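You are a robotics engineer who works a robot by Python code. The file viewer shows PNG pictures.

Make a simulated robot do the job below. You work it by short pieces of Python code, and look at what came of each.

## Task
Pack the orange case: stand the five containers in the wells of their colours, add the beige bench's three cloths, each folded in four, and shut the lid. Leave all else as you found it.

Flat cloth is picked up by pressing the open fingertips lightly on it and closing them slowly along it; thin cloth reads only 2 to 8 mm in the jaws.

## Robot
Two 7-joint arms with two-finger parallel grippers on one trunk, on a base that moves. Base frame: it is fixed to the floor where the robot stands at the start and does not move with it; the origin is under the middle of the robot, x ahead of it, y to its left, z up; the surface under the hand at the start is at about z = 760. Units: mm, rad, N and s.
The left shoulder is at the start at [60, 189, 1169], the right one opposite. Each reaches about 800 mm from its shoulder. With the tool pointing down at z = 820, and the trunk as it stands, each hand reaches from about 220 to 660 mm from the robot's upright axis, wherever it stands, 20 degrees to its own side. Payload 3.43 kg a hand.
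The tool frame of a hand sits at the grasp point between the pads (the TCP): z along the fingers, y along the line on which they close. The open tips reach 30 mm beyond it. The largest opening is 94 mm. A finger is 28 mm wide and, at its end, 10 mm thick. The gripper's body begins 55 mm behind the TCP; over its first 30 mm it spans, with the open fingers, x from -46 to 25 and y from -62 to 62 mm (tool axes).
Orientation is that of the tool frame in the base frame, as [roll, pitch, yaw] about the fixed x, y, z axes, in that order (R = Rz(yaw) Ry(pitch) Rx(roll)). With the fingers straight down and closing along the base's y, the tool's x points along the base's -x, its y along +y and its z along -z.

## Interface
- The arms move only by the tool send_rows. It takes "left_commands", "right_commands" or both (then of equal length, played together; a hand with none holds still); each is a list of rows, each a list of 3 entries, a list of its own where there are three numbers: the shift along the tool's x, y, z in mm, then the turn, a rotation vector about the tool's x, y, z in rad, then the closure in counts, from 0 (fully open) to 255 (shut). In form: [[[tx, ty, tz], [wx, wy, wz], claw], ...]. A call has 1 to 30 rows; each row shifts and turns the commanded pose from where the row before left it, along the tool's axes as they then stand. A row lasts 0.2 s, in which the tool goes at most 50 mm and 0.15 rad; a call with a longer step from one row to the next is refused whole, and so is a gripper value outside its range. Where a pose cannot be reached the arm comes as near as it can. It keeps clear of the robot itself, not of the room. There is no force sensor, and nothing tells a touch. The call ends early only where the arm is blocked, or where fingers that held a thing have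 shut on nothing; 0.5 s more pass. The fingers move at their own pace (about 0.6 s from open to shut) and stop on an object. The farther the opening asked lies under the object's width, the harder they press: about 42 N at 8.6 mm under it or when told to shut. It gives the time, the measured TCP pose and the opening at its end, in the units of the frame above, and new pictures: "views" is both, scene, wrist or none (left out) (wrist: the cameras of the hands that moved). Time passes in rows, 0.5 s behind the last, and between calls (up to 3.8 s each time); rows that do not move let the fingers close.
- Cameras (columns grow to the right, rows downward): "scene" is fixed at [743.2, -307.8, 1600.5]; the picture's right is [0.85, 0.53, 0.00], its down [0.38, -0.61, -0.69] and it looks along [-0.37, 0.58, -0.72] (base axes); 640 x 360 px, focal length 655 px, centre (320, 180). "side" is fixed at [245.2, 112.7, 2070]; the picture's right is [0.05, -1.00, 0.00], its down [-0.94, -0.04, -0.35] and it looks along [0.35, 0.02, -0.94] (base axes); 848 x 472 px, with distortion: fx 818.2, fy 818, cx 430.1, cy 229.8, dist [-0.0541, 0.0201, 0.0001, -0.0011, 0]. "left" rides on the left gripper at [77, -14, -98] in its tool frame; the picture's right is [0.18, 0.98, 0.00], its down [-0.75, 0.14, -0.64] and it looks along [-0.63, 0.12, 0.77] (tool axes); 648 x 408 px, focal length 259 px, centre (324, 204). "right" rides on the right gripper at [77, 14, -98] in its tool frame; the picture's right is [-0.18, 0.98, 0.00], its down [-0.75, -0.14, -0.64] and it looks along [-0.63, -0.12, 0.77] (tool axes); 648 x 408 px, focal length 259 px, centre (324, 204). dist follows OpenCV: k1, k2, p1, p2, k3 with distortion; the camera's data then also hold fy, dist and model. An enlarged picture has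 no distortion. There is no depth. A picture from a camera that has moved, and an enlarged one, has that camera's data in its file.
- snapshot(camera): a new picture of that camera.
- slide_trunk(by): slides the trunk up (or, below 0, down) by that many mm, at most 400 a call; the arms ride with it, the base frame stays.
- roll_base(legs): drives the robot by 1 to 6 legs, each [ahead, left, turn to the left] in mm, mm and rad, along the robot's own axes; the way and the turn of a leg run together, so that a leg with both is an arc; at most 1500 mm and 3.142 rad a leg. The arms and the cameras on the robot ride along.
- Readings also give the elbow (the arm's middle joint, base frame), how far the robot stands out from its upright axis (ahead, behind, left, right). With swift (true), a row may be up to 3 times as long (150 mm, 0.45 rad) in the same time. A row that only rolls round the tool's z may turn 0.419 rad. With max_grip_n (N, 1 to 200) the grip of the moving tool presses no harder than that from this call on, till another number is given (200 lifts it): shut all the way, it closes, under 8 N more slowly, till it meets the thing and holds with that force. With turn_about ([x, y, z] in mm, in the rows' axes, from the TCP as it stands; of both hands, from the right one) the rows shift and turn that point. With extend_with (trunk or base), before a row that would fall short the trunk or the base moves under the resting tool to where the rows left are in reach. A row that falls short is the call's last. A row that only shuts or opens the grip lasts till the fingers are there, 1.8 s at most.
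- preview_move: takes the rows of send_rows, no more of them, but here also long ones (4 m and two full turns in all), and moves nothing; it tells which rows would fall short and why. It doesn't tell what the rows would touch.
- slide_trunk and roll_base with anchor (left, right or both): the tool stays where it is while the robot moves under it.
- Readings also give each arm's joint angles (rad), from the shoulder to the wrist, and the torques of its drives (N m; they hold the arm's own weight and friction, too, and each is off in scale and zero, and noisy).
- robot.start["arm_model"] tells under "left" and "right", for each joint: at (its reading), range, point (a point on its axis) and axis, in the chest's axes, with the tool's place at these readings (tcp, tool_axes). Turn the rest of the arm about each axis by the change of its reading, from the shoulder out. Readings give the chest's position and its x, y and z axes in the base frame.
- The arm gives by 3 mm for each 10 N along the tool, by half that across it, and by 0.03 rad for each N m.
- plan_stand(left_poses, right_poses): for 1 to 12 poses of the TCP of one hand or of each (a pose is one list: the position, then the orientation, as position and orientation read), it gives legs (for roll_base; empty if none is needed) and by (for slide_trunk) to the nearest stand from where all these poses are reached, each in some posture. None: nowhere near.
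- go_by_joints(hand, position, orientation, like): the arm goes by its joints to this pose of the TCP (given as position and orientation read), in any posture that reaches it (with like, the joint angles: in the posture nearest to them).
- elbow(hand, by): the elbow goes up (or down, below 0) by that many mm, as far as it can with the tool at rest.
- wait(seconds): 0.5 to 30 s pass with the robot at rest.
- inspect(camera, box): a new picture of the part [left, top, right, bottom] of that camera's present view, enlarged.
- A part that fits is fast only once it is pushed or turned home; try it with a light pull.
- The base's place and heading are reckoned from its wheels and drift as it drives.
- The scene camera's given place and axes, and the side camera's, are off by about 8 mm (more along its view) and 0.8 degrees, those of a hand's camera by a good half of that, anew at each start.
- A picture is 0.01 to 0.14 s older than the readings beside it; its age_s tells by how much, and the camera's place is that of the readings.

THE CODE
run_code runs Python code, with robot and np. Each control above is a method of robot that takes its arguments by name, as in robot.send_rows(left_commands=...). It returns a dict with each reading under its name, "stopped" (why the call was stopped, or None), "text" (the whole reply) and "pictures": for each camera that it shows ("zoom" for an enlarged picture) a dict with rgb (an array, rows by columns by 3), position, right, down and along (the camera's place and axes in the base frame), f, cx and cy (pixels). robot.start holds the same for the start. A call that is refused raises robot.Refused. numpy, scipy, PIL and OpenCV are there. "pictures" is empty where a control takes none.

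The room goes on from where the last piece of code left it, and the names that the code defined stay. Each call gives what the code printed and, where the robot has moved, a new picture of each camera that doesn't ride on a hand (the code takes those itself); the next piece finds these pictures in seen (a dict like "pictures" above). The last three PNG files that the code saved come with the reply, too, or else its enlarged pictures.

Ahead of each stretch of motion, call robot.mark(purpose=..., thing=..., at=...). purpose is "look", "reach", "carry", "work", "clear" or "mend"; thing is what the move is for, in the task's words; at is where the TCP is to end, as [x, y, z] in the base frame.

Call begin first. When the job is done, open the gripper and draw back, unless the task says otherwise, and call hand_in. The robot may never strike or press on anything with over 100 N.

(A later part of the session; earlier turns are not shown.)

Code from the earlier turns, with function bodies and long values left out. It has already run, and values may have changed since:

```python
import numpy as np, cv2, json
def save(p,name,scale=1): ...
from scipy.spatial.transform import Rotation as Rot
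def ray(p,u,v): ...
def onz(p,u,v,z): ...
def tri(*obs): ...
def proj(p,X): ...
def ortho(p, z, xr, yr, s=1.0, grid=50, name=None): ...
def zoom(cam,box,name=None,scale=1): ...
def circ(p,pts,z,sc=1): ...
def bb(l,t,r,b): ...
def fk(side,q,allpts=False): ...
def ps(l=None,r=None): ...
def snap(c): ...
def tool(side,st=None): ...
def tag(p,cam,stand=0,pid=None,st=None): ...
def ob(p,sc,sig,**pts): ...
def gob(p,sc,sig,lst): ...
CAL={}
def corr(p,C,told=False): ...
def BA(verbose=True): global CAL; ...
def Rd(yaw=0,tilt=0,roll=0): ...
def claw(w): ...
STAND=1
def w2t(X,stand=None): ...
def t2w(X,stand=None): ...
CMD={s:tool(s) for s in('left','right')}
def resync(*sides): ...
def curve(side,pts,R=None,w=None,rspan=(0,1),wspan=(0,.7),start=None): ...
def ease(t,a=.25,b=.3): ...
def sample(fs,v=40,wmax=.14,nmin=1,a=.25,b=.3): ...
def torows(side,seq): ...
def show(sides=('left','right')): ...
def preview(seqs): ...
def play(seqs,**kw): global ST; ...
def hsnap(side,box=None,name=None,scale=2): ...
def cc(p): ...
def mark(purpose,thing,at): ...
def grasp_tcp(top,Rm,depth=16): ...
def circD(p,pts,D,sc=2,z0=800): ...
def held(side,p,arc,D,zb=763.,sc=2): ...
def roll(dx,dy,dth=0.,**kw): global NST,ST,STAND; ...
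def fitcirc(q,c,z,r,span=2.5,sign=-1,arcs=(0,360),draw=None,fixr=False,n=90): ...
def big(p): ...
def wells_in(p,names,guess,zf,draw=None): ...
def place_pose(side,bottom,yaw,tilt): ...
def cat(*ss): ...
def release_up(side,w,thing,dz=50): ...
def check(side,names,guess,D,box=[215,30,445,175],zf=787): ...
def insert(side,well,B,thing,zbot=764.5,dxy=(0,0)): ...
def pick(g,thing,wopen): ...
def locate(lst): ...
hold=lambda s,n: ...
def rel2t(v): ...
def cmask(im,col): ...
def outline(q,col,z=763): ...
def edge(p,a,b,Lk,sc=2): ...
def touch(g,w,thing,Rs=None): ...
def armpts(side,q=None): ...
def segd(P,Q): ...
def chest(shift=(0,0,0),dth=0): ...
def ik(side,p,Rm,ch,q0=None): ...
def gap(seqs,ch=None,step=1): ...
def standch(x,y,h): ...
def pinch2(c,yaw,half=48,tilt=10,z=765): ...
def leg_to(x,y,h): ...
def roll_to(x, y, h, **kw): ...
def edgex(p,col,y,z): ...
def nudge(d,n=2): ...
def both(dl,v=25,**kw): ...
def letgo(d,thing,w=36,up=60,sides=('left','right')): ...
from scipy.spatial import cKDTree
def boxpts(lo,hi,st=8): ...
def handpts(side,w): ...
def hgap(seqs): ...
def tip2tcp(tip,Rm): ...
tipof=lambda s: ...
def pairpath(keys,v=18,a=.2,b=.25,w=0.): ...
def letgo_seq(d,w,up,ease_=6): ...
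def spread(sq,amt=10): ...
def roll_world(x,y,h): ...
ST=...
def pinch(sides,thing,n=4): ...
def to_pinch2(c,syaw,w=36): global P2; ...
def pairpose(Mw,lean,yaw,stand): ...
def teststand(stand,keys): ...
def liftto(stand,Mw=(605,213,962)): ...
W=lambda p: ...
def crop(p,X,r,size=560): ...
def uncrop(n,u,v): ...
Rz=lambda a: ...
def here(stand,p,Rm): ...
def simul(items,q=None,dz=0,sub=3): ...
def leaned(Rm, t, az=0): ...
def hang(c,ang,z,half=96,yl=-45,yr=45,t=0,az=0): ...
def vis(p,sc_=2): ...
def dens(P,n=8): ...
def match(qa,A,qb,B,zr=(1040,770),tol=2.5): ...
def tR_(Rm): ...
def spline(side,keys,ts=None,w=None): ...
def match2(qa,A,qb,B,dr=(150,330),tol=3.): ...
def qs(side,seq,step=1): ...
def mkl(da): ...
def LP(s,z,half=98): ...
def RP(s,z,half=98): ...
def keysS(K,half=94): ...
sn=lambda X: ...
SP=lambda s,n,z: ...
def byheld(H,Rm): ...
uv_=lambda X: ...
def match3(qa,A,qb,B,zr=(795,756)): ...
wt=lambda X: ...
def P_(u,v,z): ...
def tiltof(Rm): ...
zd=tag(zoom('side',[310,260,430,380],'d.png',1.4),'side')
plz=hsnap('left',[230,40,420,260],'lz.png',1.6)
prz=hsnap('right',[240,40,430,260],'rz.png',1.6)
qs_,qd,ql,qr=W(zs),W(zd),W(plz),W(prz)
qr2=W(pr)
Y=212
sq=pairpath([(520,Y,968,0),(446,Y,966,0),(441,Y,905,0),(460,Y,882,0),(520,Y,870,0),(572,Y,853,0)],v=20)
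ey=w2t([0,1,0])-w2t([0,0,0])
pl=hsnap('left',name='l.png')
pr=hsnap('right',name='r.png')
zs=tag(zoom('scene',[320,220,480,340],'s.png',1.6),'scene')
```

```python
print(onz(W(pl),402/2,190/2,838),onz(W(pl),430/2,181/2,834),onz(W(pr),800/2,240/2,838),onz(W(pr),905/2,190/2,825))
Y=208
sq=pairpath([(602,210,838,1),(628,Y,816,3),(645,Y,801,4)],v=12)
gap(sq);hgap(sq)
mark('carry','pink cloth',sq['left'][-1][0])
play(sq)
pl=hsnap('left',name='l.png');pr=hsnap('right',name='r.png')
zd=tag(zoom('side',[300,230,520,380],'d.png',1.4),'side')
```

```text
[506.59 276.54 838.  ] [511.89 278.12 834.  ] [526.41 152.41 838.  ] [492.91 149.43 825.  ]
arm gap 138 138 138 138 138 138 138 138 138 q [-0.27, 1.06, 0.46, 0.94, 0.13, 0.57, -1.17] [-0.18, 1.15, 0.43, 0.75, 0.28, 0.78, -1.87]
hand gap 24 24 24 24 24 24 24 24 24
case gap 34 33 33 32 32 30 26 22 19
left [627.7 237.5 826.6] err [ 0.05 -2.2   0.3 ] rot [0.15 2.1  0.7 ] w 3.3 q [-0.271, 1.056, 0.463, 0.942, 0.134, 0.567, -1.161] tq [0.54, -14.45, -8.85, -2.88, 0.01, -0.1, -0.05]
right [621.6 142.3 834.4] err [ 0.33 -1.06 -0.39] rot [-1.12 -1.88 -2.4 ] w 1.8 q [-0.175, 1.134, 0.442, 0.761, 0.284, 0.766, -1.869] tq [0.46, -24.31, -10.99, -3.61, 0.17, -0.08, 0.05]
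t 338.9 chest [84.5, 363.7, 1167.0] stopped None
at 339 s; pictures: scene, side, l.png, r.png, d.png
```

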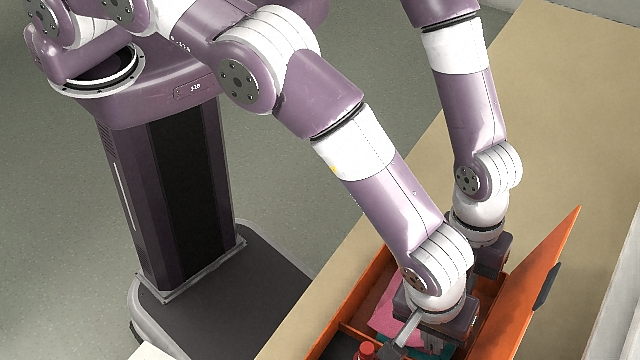

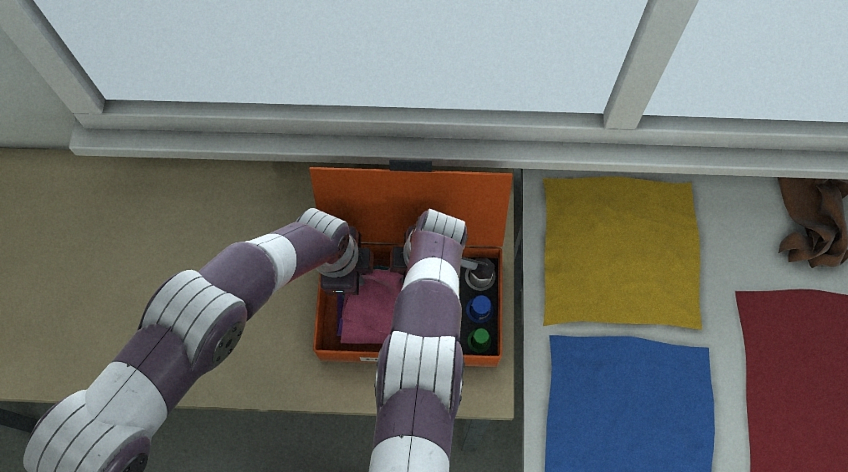

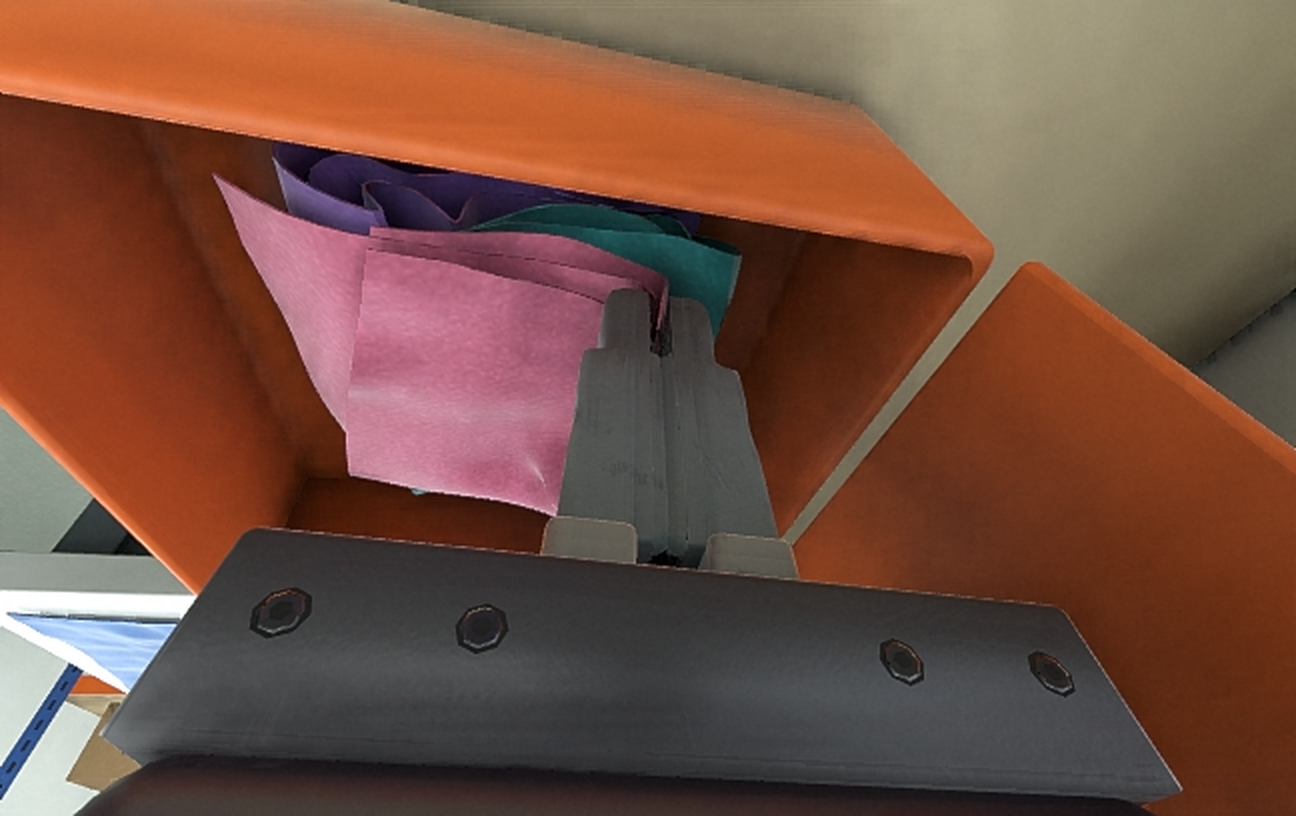

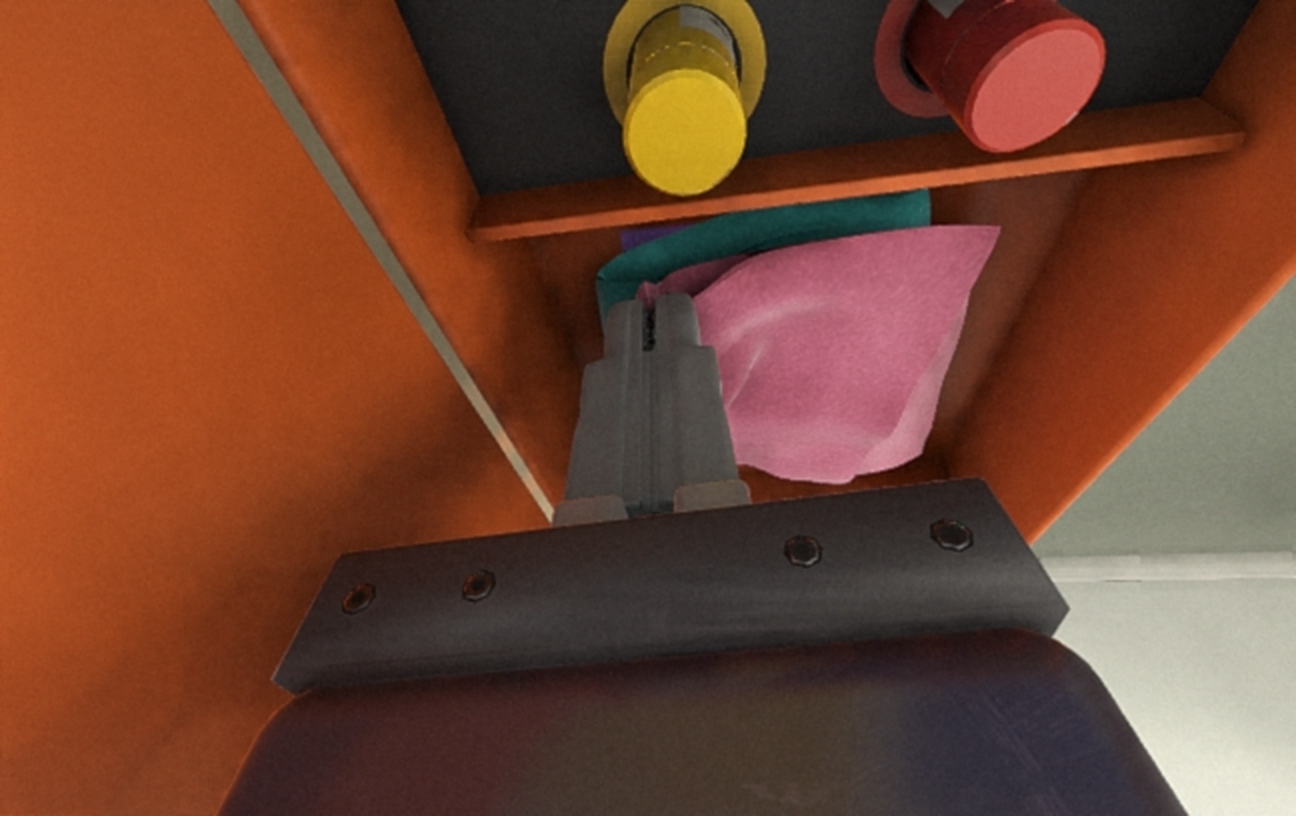

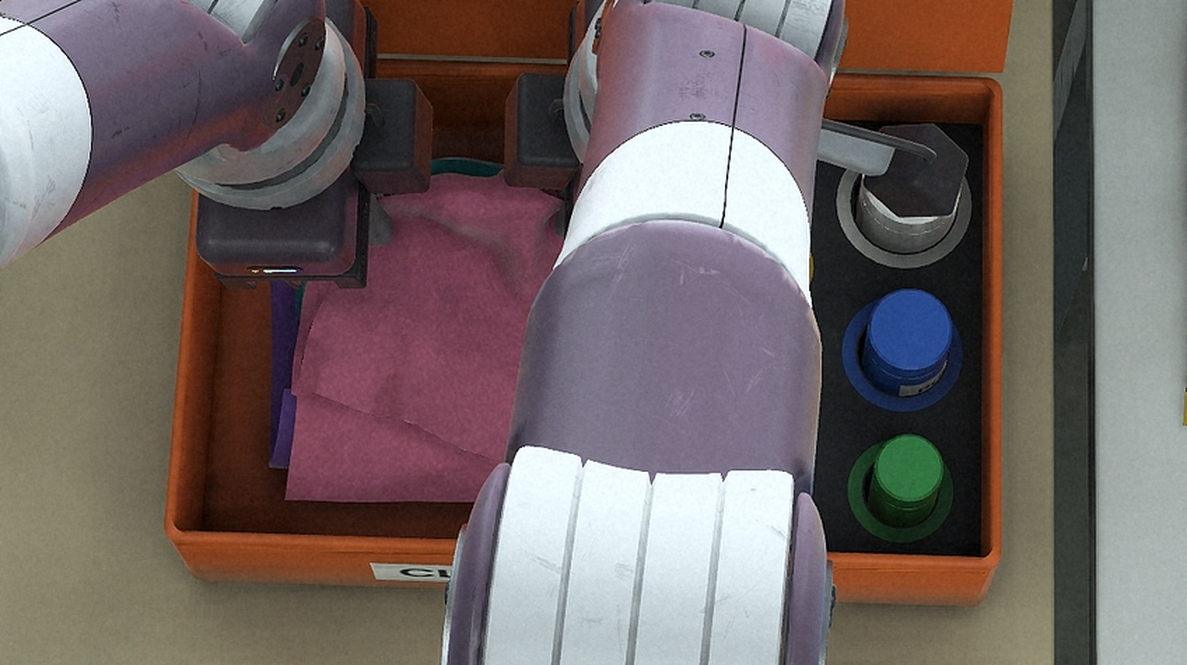

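```python
ex=w2t([1,0,0])-w2t([0,0,0])
sq=spread(letgo_seq(ex,22,90,7))
gap(sq);hgap(sq)
mark('clear','pink cloth',sq['left'][-1][0])
play(sq)
pl=hsnap('left',name='l.png');pr=hsnap('right',name='r.png')
zd=tag(zoom('side',[300,230,520,380],'d.png',1.4),'side')
```

```text
arm gap 138 138 138 138 142 146 150 154 158 q [-0.25, 0.81, 0.46, 1.09, 0.12, 0.66, -1.17] [-0.16, 0.93, 0.43, 0.86, 0.26, 0.88, -1.85]
hand gap 24 24 24 24 28 32 36 40 44
case gap 16 12 11 12 14 16 29 36 37
left [629.7 247.5 916.8] err [-0.05 -2.07  0.5 ] rot [0.15 2.1  1.7 ] w 22.5 q [-0.251, 0.813, 0.463, 1.087, 0.12, 0.665, -1.162] tq [0.05, -13.92, -9.61, -2.87, -0.06, 0.03, 0.0]
right [623.4 131.9 924.5] err [ 0.03 -1.33 -0.29] rot [-1.12 -1.88 -3.4 ] w 21.9 q [-0.154, 0.918, 0.435, 0.871, 0.258, 0.878, -1.848] tq [-0.13, -23.2, -11.61, -3.88, 0.19, -0.04, -0.01]
t 341.5 chest [84.7, 363.7, 1167.1] stopped None
at 341 s; pictures: scene, side, l.png, r.png, d.png
```

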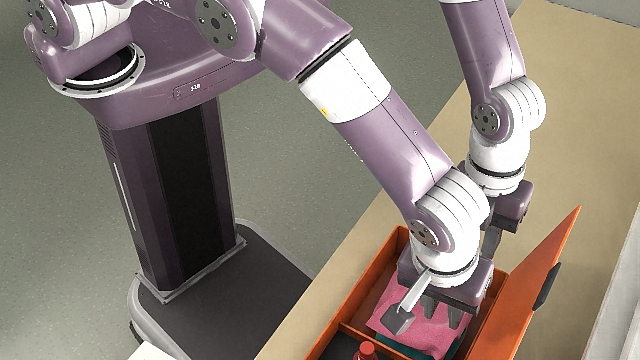

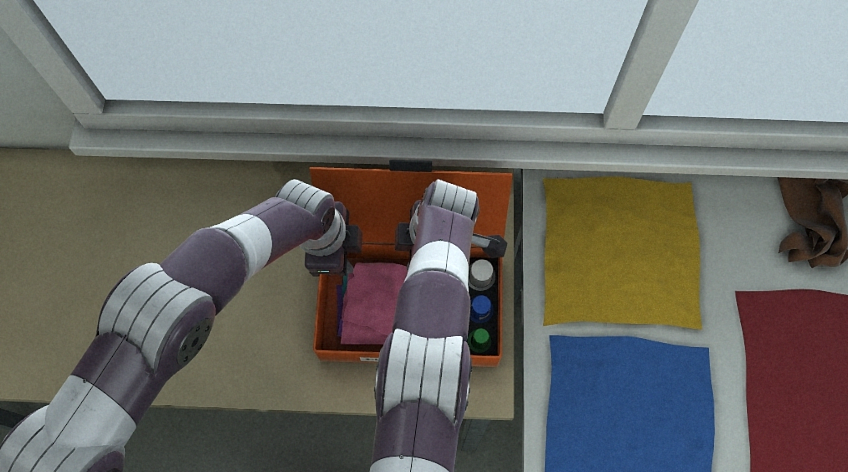

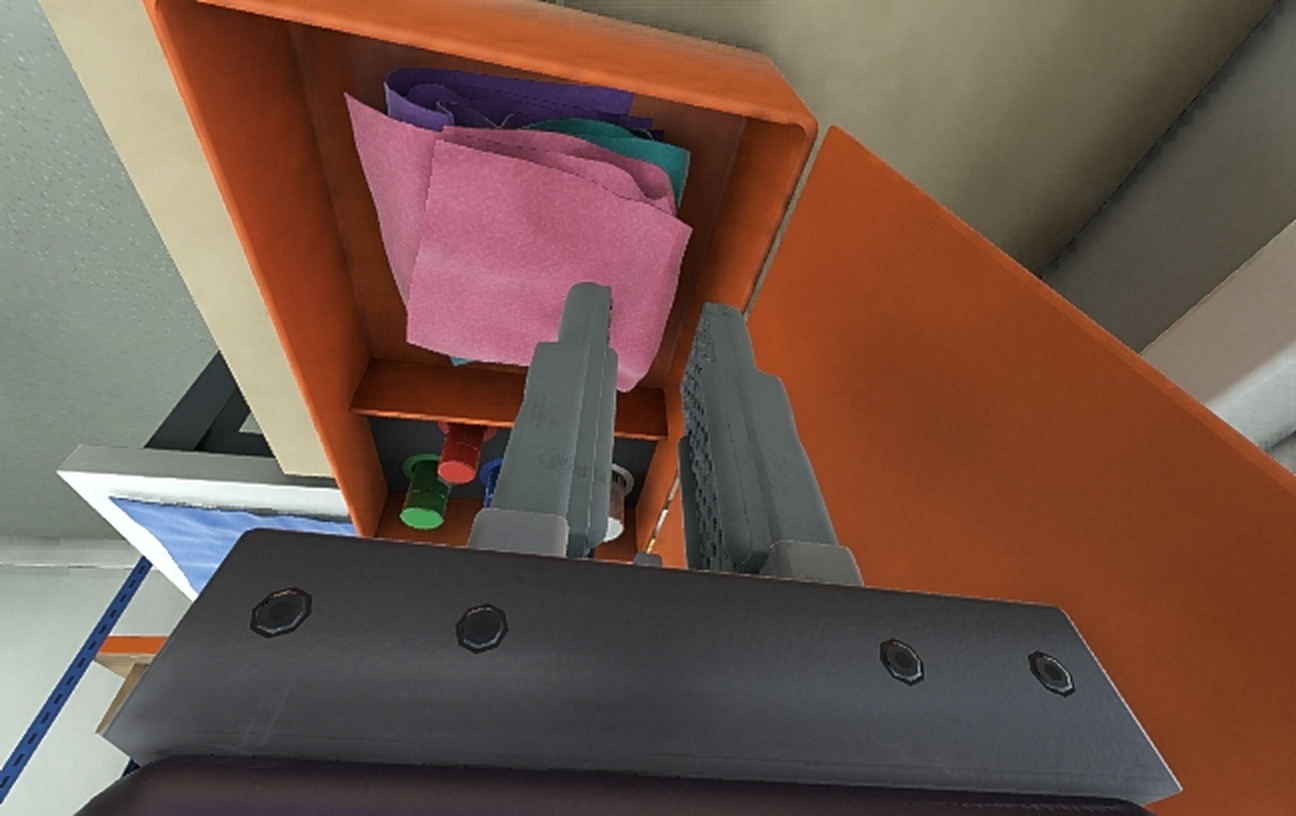

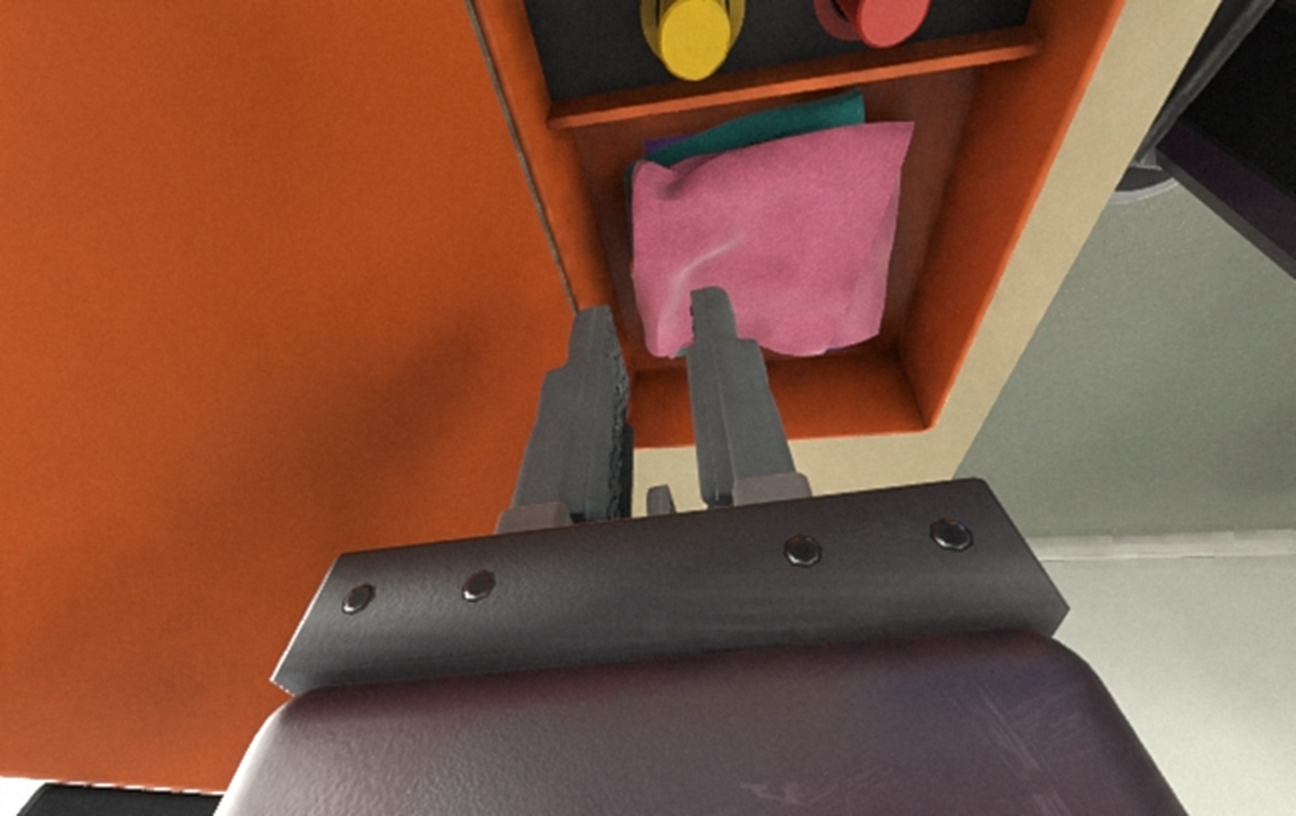

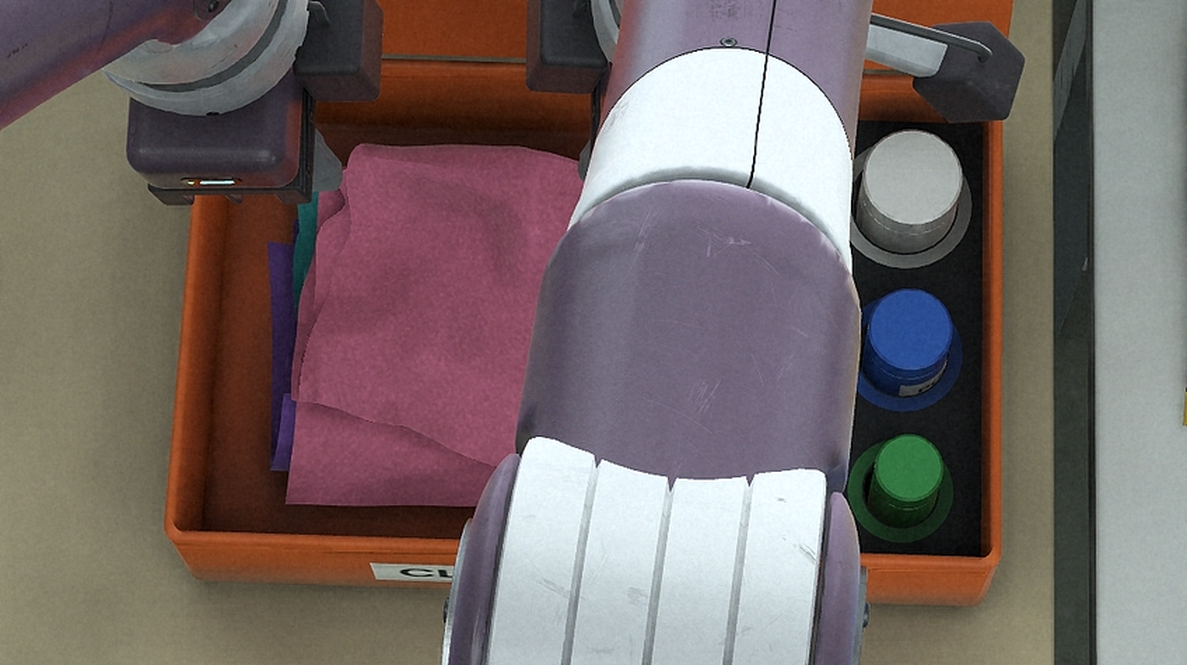

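```python
ql,qr,qd=W(pl),W(pr),W(zd)
print('pink back-left',*tri((ql,692/2,229/2),(qd,356/1.4,145/1.4)))
print('pink top near-left',*tri((ql,436/2,140/2),(qd,299/1.4,401/1.4)))
print('pink low near-left',*tri((ql,345/2,92/2),(qd,286/1.4,503/1.4)))
print('pink near-right',*tri((ql,407/2,343/2),(qr,914/2,122/2)))
print('pink back-right',*tri((ql,628/2,391/2),(qr,638/2,160/2)))
zs2=tag(zoom('scene',[490,195,610,345],'s.png',1.6),'scene')
zd2=tag(zoom('side',[370,140,460,190],'d.png',1.2),'side')
rz=hsnap('right',[0,330,160,408],'rz.png',1.4)
```

```text
pink back-left [668.28 250.54 801.35] [1.6, 1.6]
pink top near-left [571.4  264.2  794.78] [0.9, 0.9]
pink low near-left [537.26 268.04 778.31] [0.6, 0.6]
pink near-right [545.12 151.41 780.48] [0.1, 0.1]
pink back-right [660.32 146.59 792.79] [2.1, 2.1]
at 341 s; pictures: s.png, d.png, rz.png
```

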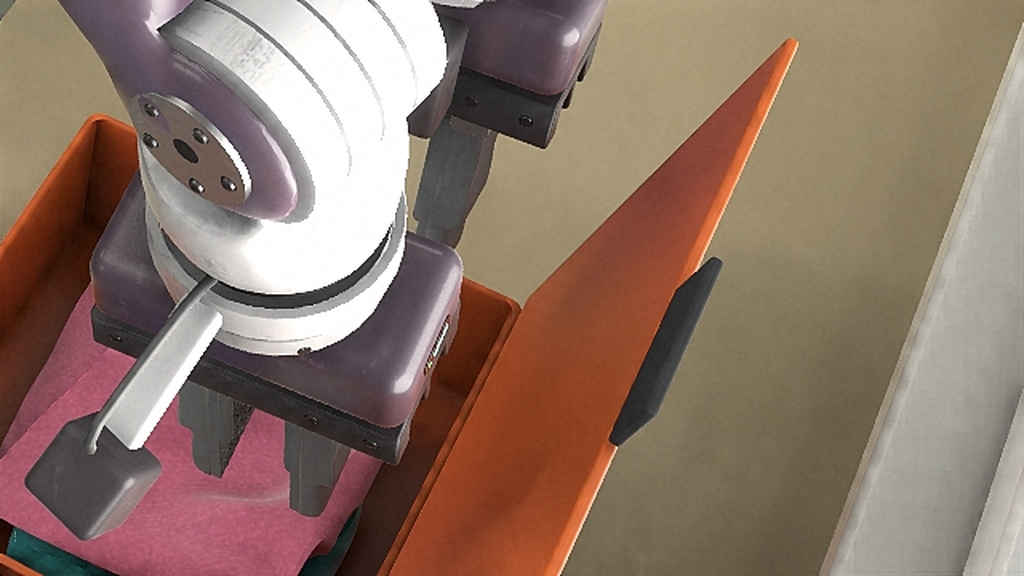

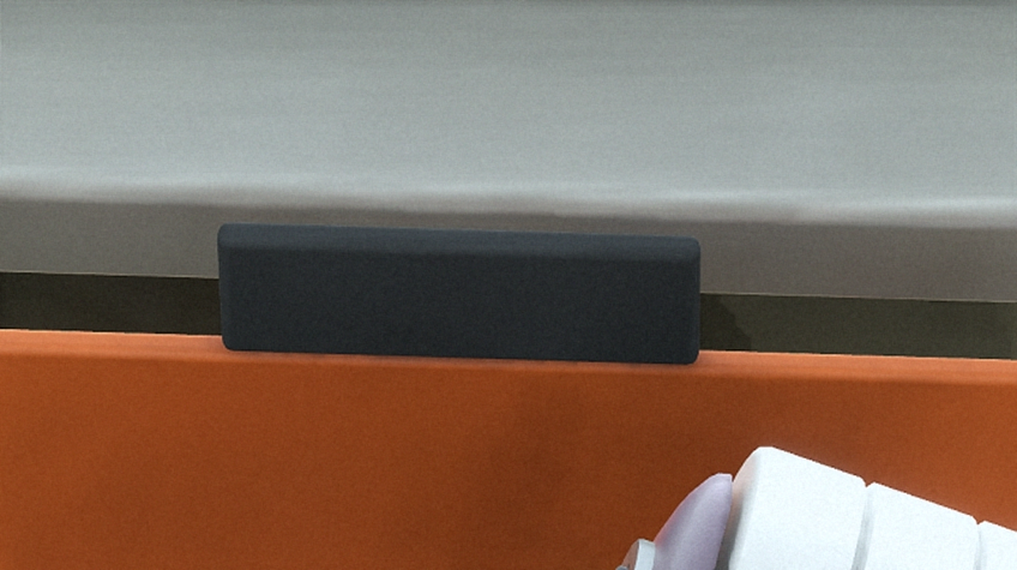

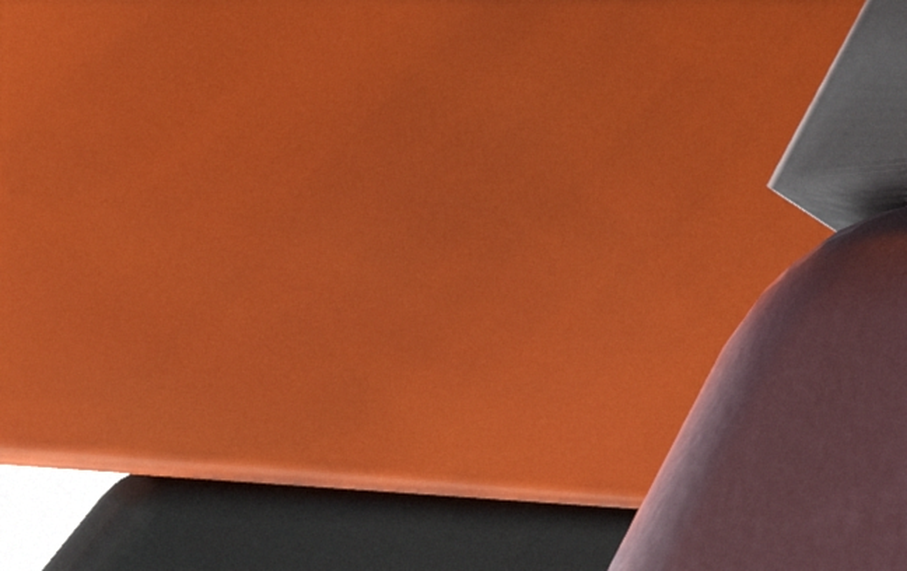

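```python
q1,q2=W(zs2),W(zd2)
print('tab TL',*tri((q1,717/1.6,260/1.6),(q2,222/1.2,230/1.2)))
print('tab TR',*tri((q1,654/1.6,413/1.6),(q2,696/1.2,243/1.2)))
print('tab BR',*tri((q1,614/1.6,441/1.6),(q2,696/1.2,360/1.2)))
for k in('lidHL','lidHR','lidTL','lidTR','divF'):print(k,CAL['X_'+k])
zd3=tag(zoom('side',[295,150,365,260],'d.png',1.2),'side')
zs3=tag(zoom('scene',[480,250,540,300],'s.png',1.4),'scene')
lz=hsnap('left',[360,20,460,100],'lz.png',1.4)
print(ST['trunk travel left (down, up)'])
```

```text
tab TL [ 745.6   190.36 1027.31] [0.1, 0.1]
tab TR [ 746.87  131.6  1026.94] [0.6, 0.6]
tab BR [ 740.28  131.52 1007.57] [1.0, 1.0]
lidHL [692.77 304.91 832.7 ]
lidHR [695.    15.09 832.03]
lidTL [ 738.88  305.72 1006.27]
lidTR [ 741.25   15.46 1007.01]
divF [687.65 122.23 803.28]
[-739.0, 251.0]
at 341 s; pictures: d.png, s.png, lz.png
```

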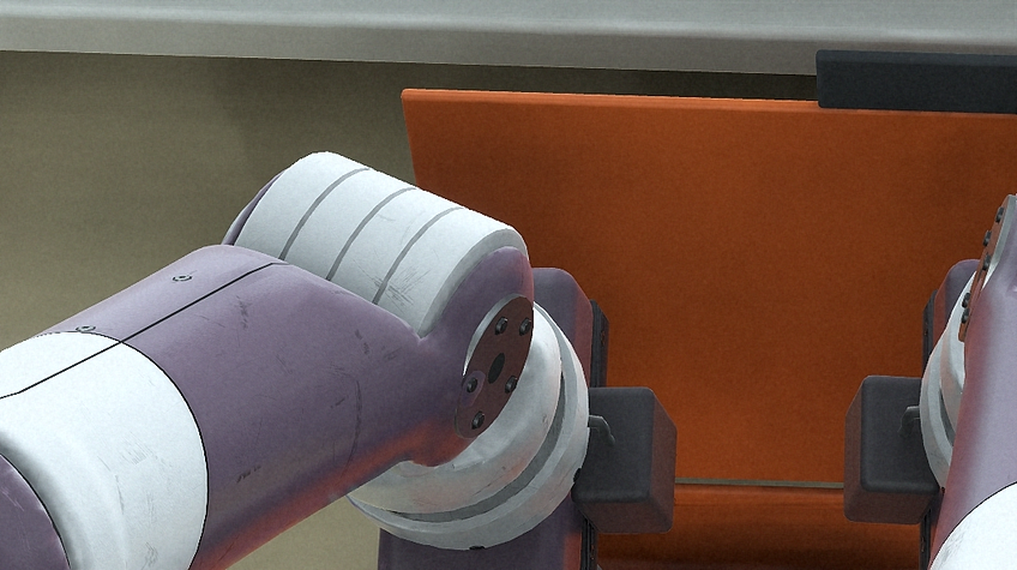

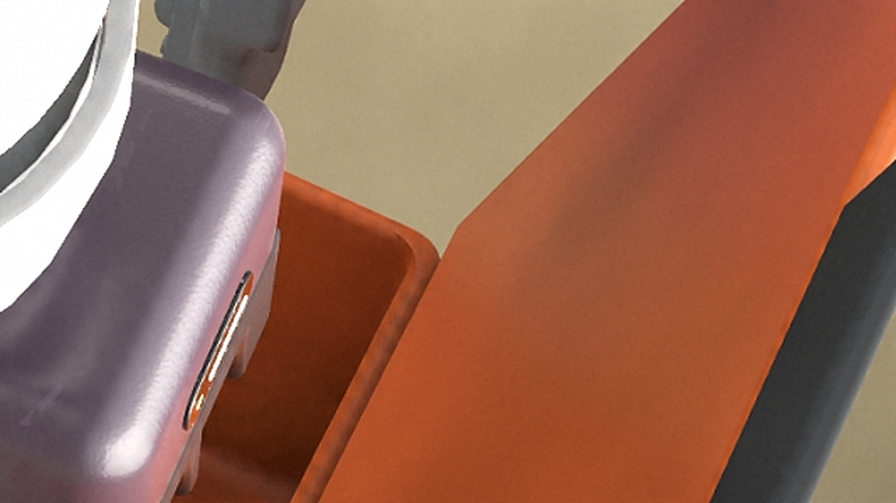

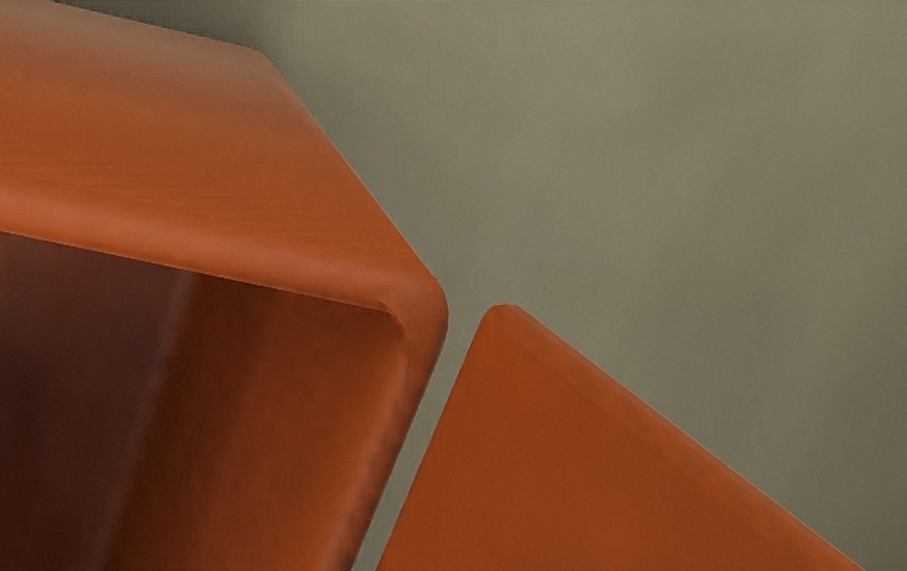

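```python
HX,HZ,RT=693.,832.,202.
def lidpose(phi,lam,L=15.,side_t=0.,y=161.,ds=0.):
    f=np.radians(phi);l=np.radians(lam);a=l+f-np.pi/2
    r=np.array([-np.cos(f),0,np.sin(f)]);n=np.array([np.sin(f),0,np.cos(f)])
    d=np.array([np.sin(l),0,-np.cos(l)]);e=np.array([np.cos(l),0,np.sin(l)])
    T=np.array([HX,y,HZ])+RT*r+2*n
    C=T+L*d-(L*np.tan(a)/2+ds)*e
    x=np.array([0,-1.,0]);Rm=np.c_[x,np.cross(d,x),d]
    Rm=Rot.from_rotvec(e*np.radians(side_t)).as_matrix()@Rm   # fingers lean toward +y
    return C,Rm
print(lidpose(105,25,side_t=5)[1][:,2], (tR_(np.eye(3)).T@CMD['right'][1]))
for st_ in(-6,0,6,11):
    keys=[lidpose(105,25,L=-25,side_t=st_)]+[lidpose(p,25+25*(105-p)/105,side_t=st_) for p in np.linspace(105,0,22)]
    seq=[(tip2tcp(w2t(c),tR_(Rm)),tR_(Rm),26.) for c,Rm in keys]
    pre=sample({'right':spline('right',[keys[0]],w=26)},v=20)['right']
    Q=qs('right',pre+seq)[len(pre):]
    print('tilt',st_);print(np.round(Q[::2],2))
```

```text
[ 0.42  0.09 -0.9 ] [[ 0.05 -1.    0.07]
 [-0.98 -0.03  0.19]
 [-0.19 -0.07 -0.98]]
tilt -6
[[-0.3   0.81  0.31  0.77 -0.18  0.84 -1.39]
 [-0.3   0.73  0.43  0.88 -0.22  0.66 -1.33]
 [-0.31  0.53  0.57  1.07 -0.3   0.51 -1.24]
 [-0.32  0.35  0.71  1.21 -0.42  0.37 -1.1 ]
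 [-0.33  0.15  0.92  1.27 -0.62  0.27 -0.89]
 [-0.34 -0.08  1.24  1.21 -0.83  0.23 -0.67]
 [-0.35 -0.31  1.58  1.12 -1.03  0.21 -0.46]
 [-0.36 -0.31  1.56  1.3  -2.04  0.21  0.58]
 [-0.37 -0.31  1.64  1.34 -2.48  0.33  1.04]
 [-0.38 -0.2   1.66  1.37 -2.69  0.5   1.28]
 [-0.39 -0.02  1.66  1.34 -2.78  0.68  1.4 ]
 [-0.4   0.18  1.66  1.24 -2.82  0.82  1.46]]
tilt 0
[[-0.26  0.8   0.31  0.78 -0.01  0.82 -1.54]
 [-0.26  0.72  0.43  0.9  -0.02  0.64 -1.53]
 [-0.26  0.52  0.55  1.09 -0.03  0.47 -1.52]
 [-0.26  0.36  0.66  1.27 -0.05  0.32 -1.5 ]
 [-0.26  0.22  0.76  1.41 -0.11  0.16 -1.43]
 [-0.27  0.01  1.05  1.38 -0.3   0.07 -1.24]
 [-0.27 -0.28  1.5   1.21 -0.44  0.06 -1.1 ]
 [-0.28 -0.31  1.55  1.32 -2.86  0.13  1.33]
 [-0.31 -0.31  1.63  1.36 -2.86  0.28  1.36]
 [-0.35 -0.22  1.66  1.38 -2.86  0.47  1.4 ]
 [-0.38 -0.04  1.66  1.35 -2.86  0.66  1.45]
 [-0.41  0.17  1.66  1.25 -2.86  0.81  1.49]]
tilt 6
[[-0.21  0.8   0.31  0.78  0.15  0.83 -1.7 ]
 [-0.21  0.73  0.43  0.89  0.19  0.65 -1.74]
 [-0.21  0.52  0.56  1.08  0.25  0.49 -1.81]
 [-0.2   0.35  0.69  1.23  0.35  0.35 -1.93]
 [-0.2   0.16  0.9   1.3   0.54  0.24 -2.12]
 [-0.2  -0.08  1.23  1.23  0.74  0.18 -2.33]
 [-0.19 -0.31  1.57  1.14  0.97  0.15 -2.57]
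 [-0.2  -0.31  1.62  1.16  1.4   0.12 -3.  ]
 [-0.21 -0.31  1.66  1.15  1.41  0.11 -3.  ]
 [-0.22 -0.31  1.66  1.18  1.41  0.09 -3.  ]
 [-0.23 -0.18  1.66  1.09  1.41  0.07 -3.  ]
 [-0.23  0.01  1.66  0.93  1.42  0.07 -3.  ]]
tilt 11
[[-0.17  0.81  0.31  0.76  0.29  0.85 -1.82]
 [-0.17  0.74  0.43  0.87  0.35  0.68 -1.9 ]
 [-0.17  0.53  0.58  1.05  0.45  0.54 -2.02]
 [-0.16  0.34  0.74  1.18  0.59  0.42 -2.19]
 [-0.15  0.14  0.96  1.23  0.79  0.33 -2.41]
 [-0.14 -0.08  1.26  1.19  1.    0.29 -2.63]
 [-0.13 -0.3   1.58  1.11  1.17  0.27 -2.81]
 [-0.13 -0.31  1.66  1.1   1.35  0.26 -3.  ]
 [-0.14 -0.31  1.66  1.14  1.35  0.24 -3.  ]
 [-0.15 -0.28  1.66  1.15  1.36  0.21 -3.  ]
 [-0.16 -0.16  1.66  1.06  1.35  0.2  -3.  ]
 [-0.16  0.04  1.66  0.89  1.35  0.19 -3.  ]]
at 341 s; pictures: none, as the robot has not moved
```

```python
am=robot.start['arm_model']['right']
print(am)
for st_ in(-3,0,3):
    keys=[lidpose(105,25,L=-25,side_t=st_)]+[lidpose(p,25+25*(105-p)/105,side_t=st_) for p in np.linspace(105,0,22)]
    seq=[(tip2tcp(w2t(c),tR_(Rm)),tR_(Rm),26.) for c,Rm in keys]
    pre=sample({'right':spline('right',[keys[0]],w=26)},v=40)['right']
    preview({'right':pre+seq})
```

```text
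{'at': [-0.33912, -0.02583, 0.20647, 2.05355, 0.00524, 0.90164, 0.33598], 'range': [[-2.25147, 2.25147], [-0.31416, 2.70526], [-0.45379, 1.65806], [0.03491, 2.56563], [-2.86234, 2.86234], [-2.00713, 0.95993], [-3.00197, 3.00197]], 'point': [[59.2, -189.2, -99.6], [59.1, -189.2, 0.4], [55.1, -190.7, 159.1], [114.1, -169.9, 309.1], [198.5, -140.1, 283.2], [335.3, -91.8, 170.0], [335.6, -91.4, 100.0]], 'axis': [[0.0008, 0.0004, -1.0], [-0.3327, 0.943, 0.0001], [-0.3327, 0.943, 0.0001], [-0.3327, 0.943, 0.0001], [0.7435, 0.2623, -0.6151], [-0.3296, 0.9441, 0.0043], [0.0048, 0.0062, -1.0]], 'slides': [False, False, False, False, False, False, False], 'tcp': [336.3, -90.6, -35.0], 'tool_axes': [[-1.0, 0.0001, -0.0048], [0.0001, 1.0, 0.0062], [0.0048, 0.0062, -1.0]]}
29 rows: right hand would fall short: row 26, 28 (row 26: joint 3, 5 at its end (1 is at the shoulder); short by 9.0 mm and 0.017 rad; another posture of the arm reaches the last pose; with extend_with the robot looks for a place from which the rows are in reach)
29 rows: right hand would fall short: row 20, 23, 25, 27, 29 (row 20: joint 2 at its end (1 is at the shoulder); short by 8.0 mm and 0.017 rad; another posture of the arm reaches the last pose; with extend_with the robot looks for a place from which the rows are in reach)
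29 rows: right hand would fall short: row 20, 21, 22, 23, 24, 25, 26, 27, 28, 29 (row 20: joint 2, 7 at its end (1 is at the shoulder); short by 4.0 mm and 0.017 rad; another posture of the arm reaches the last pose; with extend_with the robot looks for a place from which the rows are in reach)
at 341 s; pictures: scene, side
```

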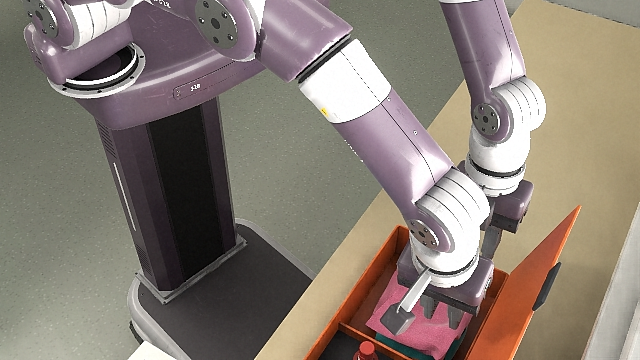

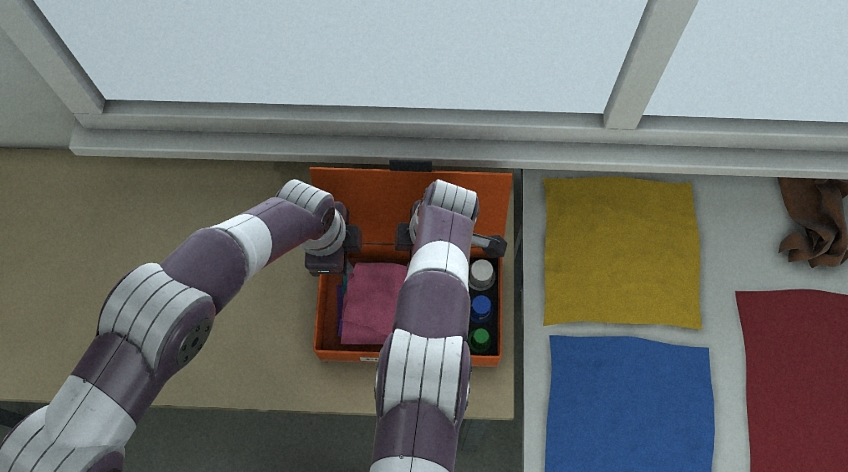

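```python
cch,Ach=chest();print(Ach,cch)
sh=cch+Ach@np.array([59.1,-189.2,0.4]);print('shoulder world',t2w(sh))
zax=Ach@np.array([-.0008,-.0004,1.])
def inplane(C,Rm,yref=158.,off=0.):
    dirv=w2t([746,yref,1027])-sh;nrm=np.cross(zax,dirv);nrm/=np.linalg.norm(nrm)   # toward +y
    Ct=w2t(C);Ct=Ct-nrm*((Ct-sh)@nrm)+off*nrm
    d=tR_(Rm)[:,2];d=d-nrm*(d@nrm);d/=np.linalg.norm(d);x=-nrm
    Rt=np.c_[x,np.cross(d,x),d];return Ct-30*d,Rt
def lidseq(lams,phis,off=0.,w=26.):
    return [(*inplane(*lidpose(p,l),off=off),w) for p,l in zip(phis,lams)]
phis=np.linspace(105,0,22)
for l0,l1 in((25,50),(25,45),(22,55)):
  for off in(0,):
    seq=[(*inplane(*lidpose(105,l0,L=-25),off=off),26.)]+lidseq(np.linspace(l0,l1,22),phis,off)
    pre=sample({'right':curve('right',[seq[0][0]],seq[0][1],26)},v=40)['right']
    print(l0,l1,off);preview({'right':pre+seq[1:]})
Q=qs('right',pre+seq[1:])[len(pre):];print(np.round(Q[::2],2))
```

```text
[[ 0.96  0.29  0.  ]
 [-0.29  0.96 -0.  ]
 [-0.    0.    1.  ]] [  84.7  363.7 1167.1]
shoulder world [ 107.8   148.35 1167.31]
25 50 0
28 rows: every row is in reach
25 45 0
28 rows: every row is in reach
22 55 0
28 rows: every row is in reach
[[-0.25  0.91  0.29  0.72 -0.    0.83 -1.57]
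 [-0.25  0.65  0.46  0.96 -0.    0.62 -1.57]
 [-0.25  0.46  0.59  1.16  0.    0.44 -1.57]
 [-0.25  0.3   0.7   1.34  0.    0.26 -1.57]
 [-0.25  0.17  0.8   1.49  0.    0.08 -1.57]
 [-0.25  0.08  0.9   1.61 -0.   -0.11 -1.57]
 [-0.25  0.04  1.    1.69 -0.   -0.3  -1.57]
 [-0.25  0.04  1.1   1.73 -0.   -0.5  -1.57]
 [-0.25  0.08  1.21  1.72 -0.   -0.7  -1.57]
 [-0.25  0.18  1.32  1.64 -0.   -0.88 -1.57]
 [-0.25  0.32  1.4   1.51 -0.   -1.03 -1.57]]
at 341 s; pictures: scene, side
```

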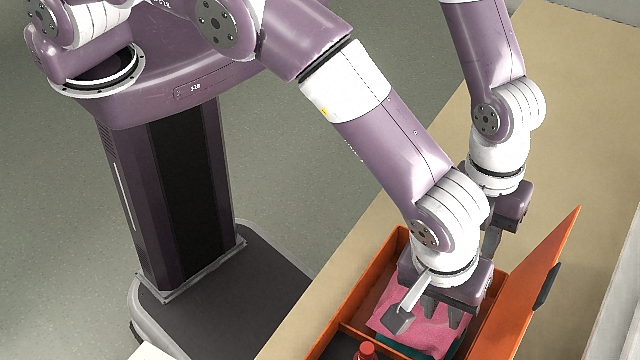

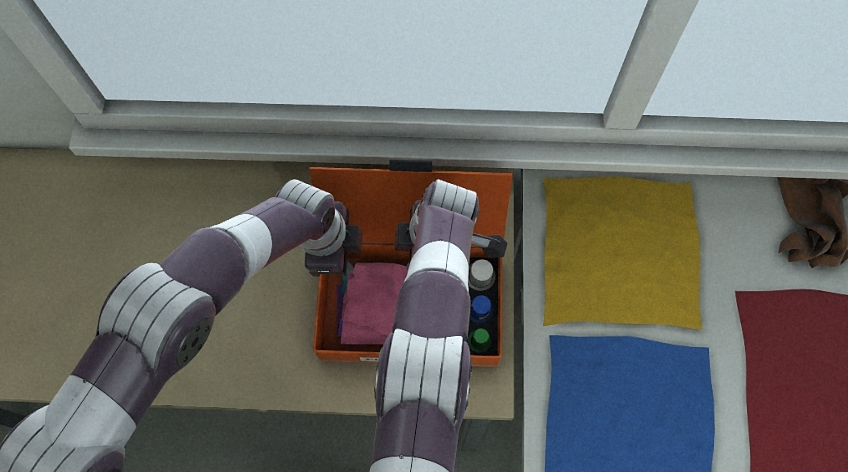

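```python
def lidcloud(phi):
    f=np.radians(phi);r=np.array([-np.cos(f),0,np.sin(f)]);n=np.array([np.sin(f),0,np.cos(f)]);H=np.array([HX,0,HZ]);P=[]
    for rr,yy in((np.arange(0,181,3),np.arange(15,306,3)),(np.arange(180,203,1.5),np.arange(131,191,1.5))):
        for nn in(0,4.):
            A,B=np.meshgrid(rr,yy);P.append(H+A.reshape(-1,1)*r+nn*n+B.reshape(-1,1)*np.array([0,1,0]))
    return cKDTree(np.concatenate(P))
def hw(side,row):
    p,Rm,w=row;X=p+handpts(side,w)@Rm.T;s=CAL['st_%s'%STAND];b=np.r_[ST['robot x, y, heading'][:2],0]
    return b+(X-b)@Rz(s[2]).T+np.r_[s[:2],0]
L0,L1=22.,60.
g0,R0=inplane(*lidpose(105,L0));d0=R0[:,2]
tipv=lambda X:w2t(X)-30*d0
fR=curve('right',[w2t([652,156,990]),w2t([690,157,1075]),g0-52*d0,g0-24*d0,g0],R0,36,rspan=(.05,.7),wspan=(.2,.7))
fL=curve('left',[CMD['left'][0]+(w2t([-25,70,20])-w2t([0,0,0])),w2t([545,445,945])],None,60,wspan=(.4,1))
sq=sample({'right':fR,'left':fL},v=24,b=.45)
T=lidcloud(105)
print([int(T.query(hw('right',r))[0].min()) for r in sq['right']])
print([int(T.query(hw('left',r))[0].min()) for r in sq['left']])
gap(sq);hgap(sq);print(np.round(qs('right',sq['right'])[:,5],2));preview(sq)
```

```text
[40, 42, 44, 43, 41, 36, 30, 29, 34, 25, 13, 10, 10, 7]
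[40, 45, 52, 61, 72, 85, 100, 116, 132, 147, 158, 167, 173, 176]
arm gap 163 172 185 200 216 234 251 271 294 304 311 317 322 324 q [0.09, 0.24, 0.78, 1.68, 0.3, 0.38, -1.69] [-0.25, 0.91, 0.29, 0.72, -0.0, 0.83, -1.57]
hand gap 49 59 74 90 108 128 151 171 195 216 231 239 245 248
case gap 39 41 43 42 39 35 33 44 54 38 24 14 9 6
[0.9  0.89 0.85 0.82 0.79 0.78 0.77 0.77 0.82 0.86 0.84 0.84 0.83 0.83]
14 rows: every row is in reach
at 341 s; pictures: scene, side
```

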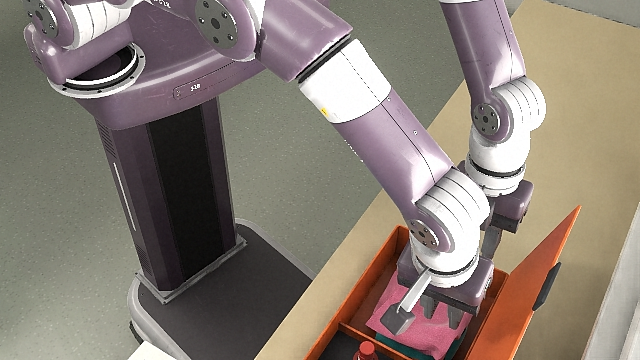

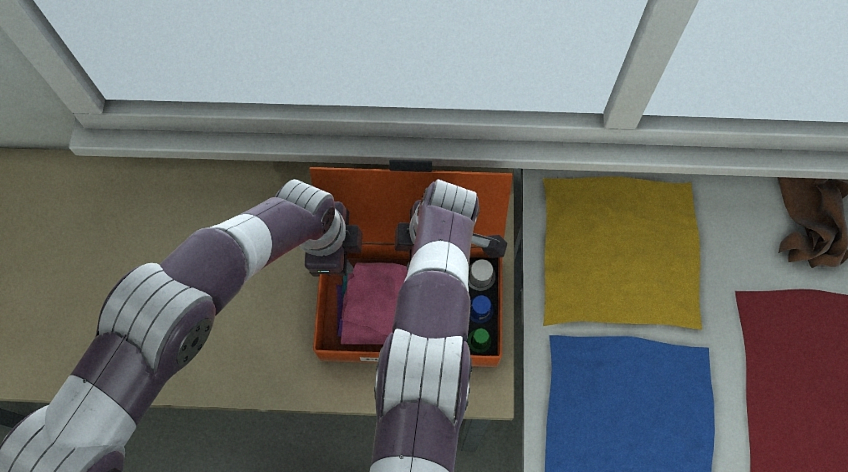

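```python
mark('reach','lid',g0)
play(sq)
pr=hsnap('right',name='r.png');pl=hsnap('left',name='l.png')
zs=tag(zoom('scene',[480,215,600,335],'s.png',1.6),'scene')
```

```text
right [ 714.   135.7 1038.5] err [-0.72 -1.22  0.11] rot [ 3.04  0.2  -1.54] w 34.8 q [-0.243, 0.902, 0.29, 0.737, 0.005, 0.826, -1.576] tq [0.52, -24.77, -12.25, -4.53, 0.05, -0.44, -0.07]
left [540.3 432.7 944.7] err [-0.76 -2.43 -0.3 ] rot [-1.8   3.19  1.58] w 59.4 q [0.086, 0.236, 0.775, 1.677, 0.295, 0.384, -1.679] tq [0.46, -8.56, -7.94, -2.39, -0.02, -0.02, -0.04]
t 345.2 chest [84.2, 364.5, 1167.0] stopped None
at 345 s; pictures: scene, side, r.png, l.png, s.png
```

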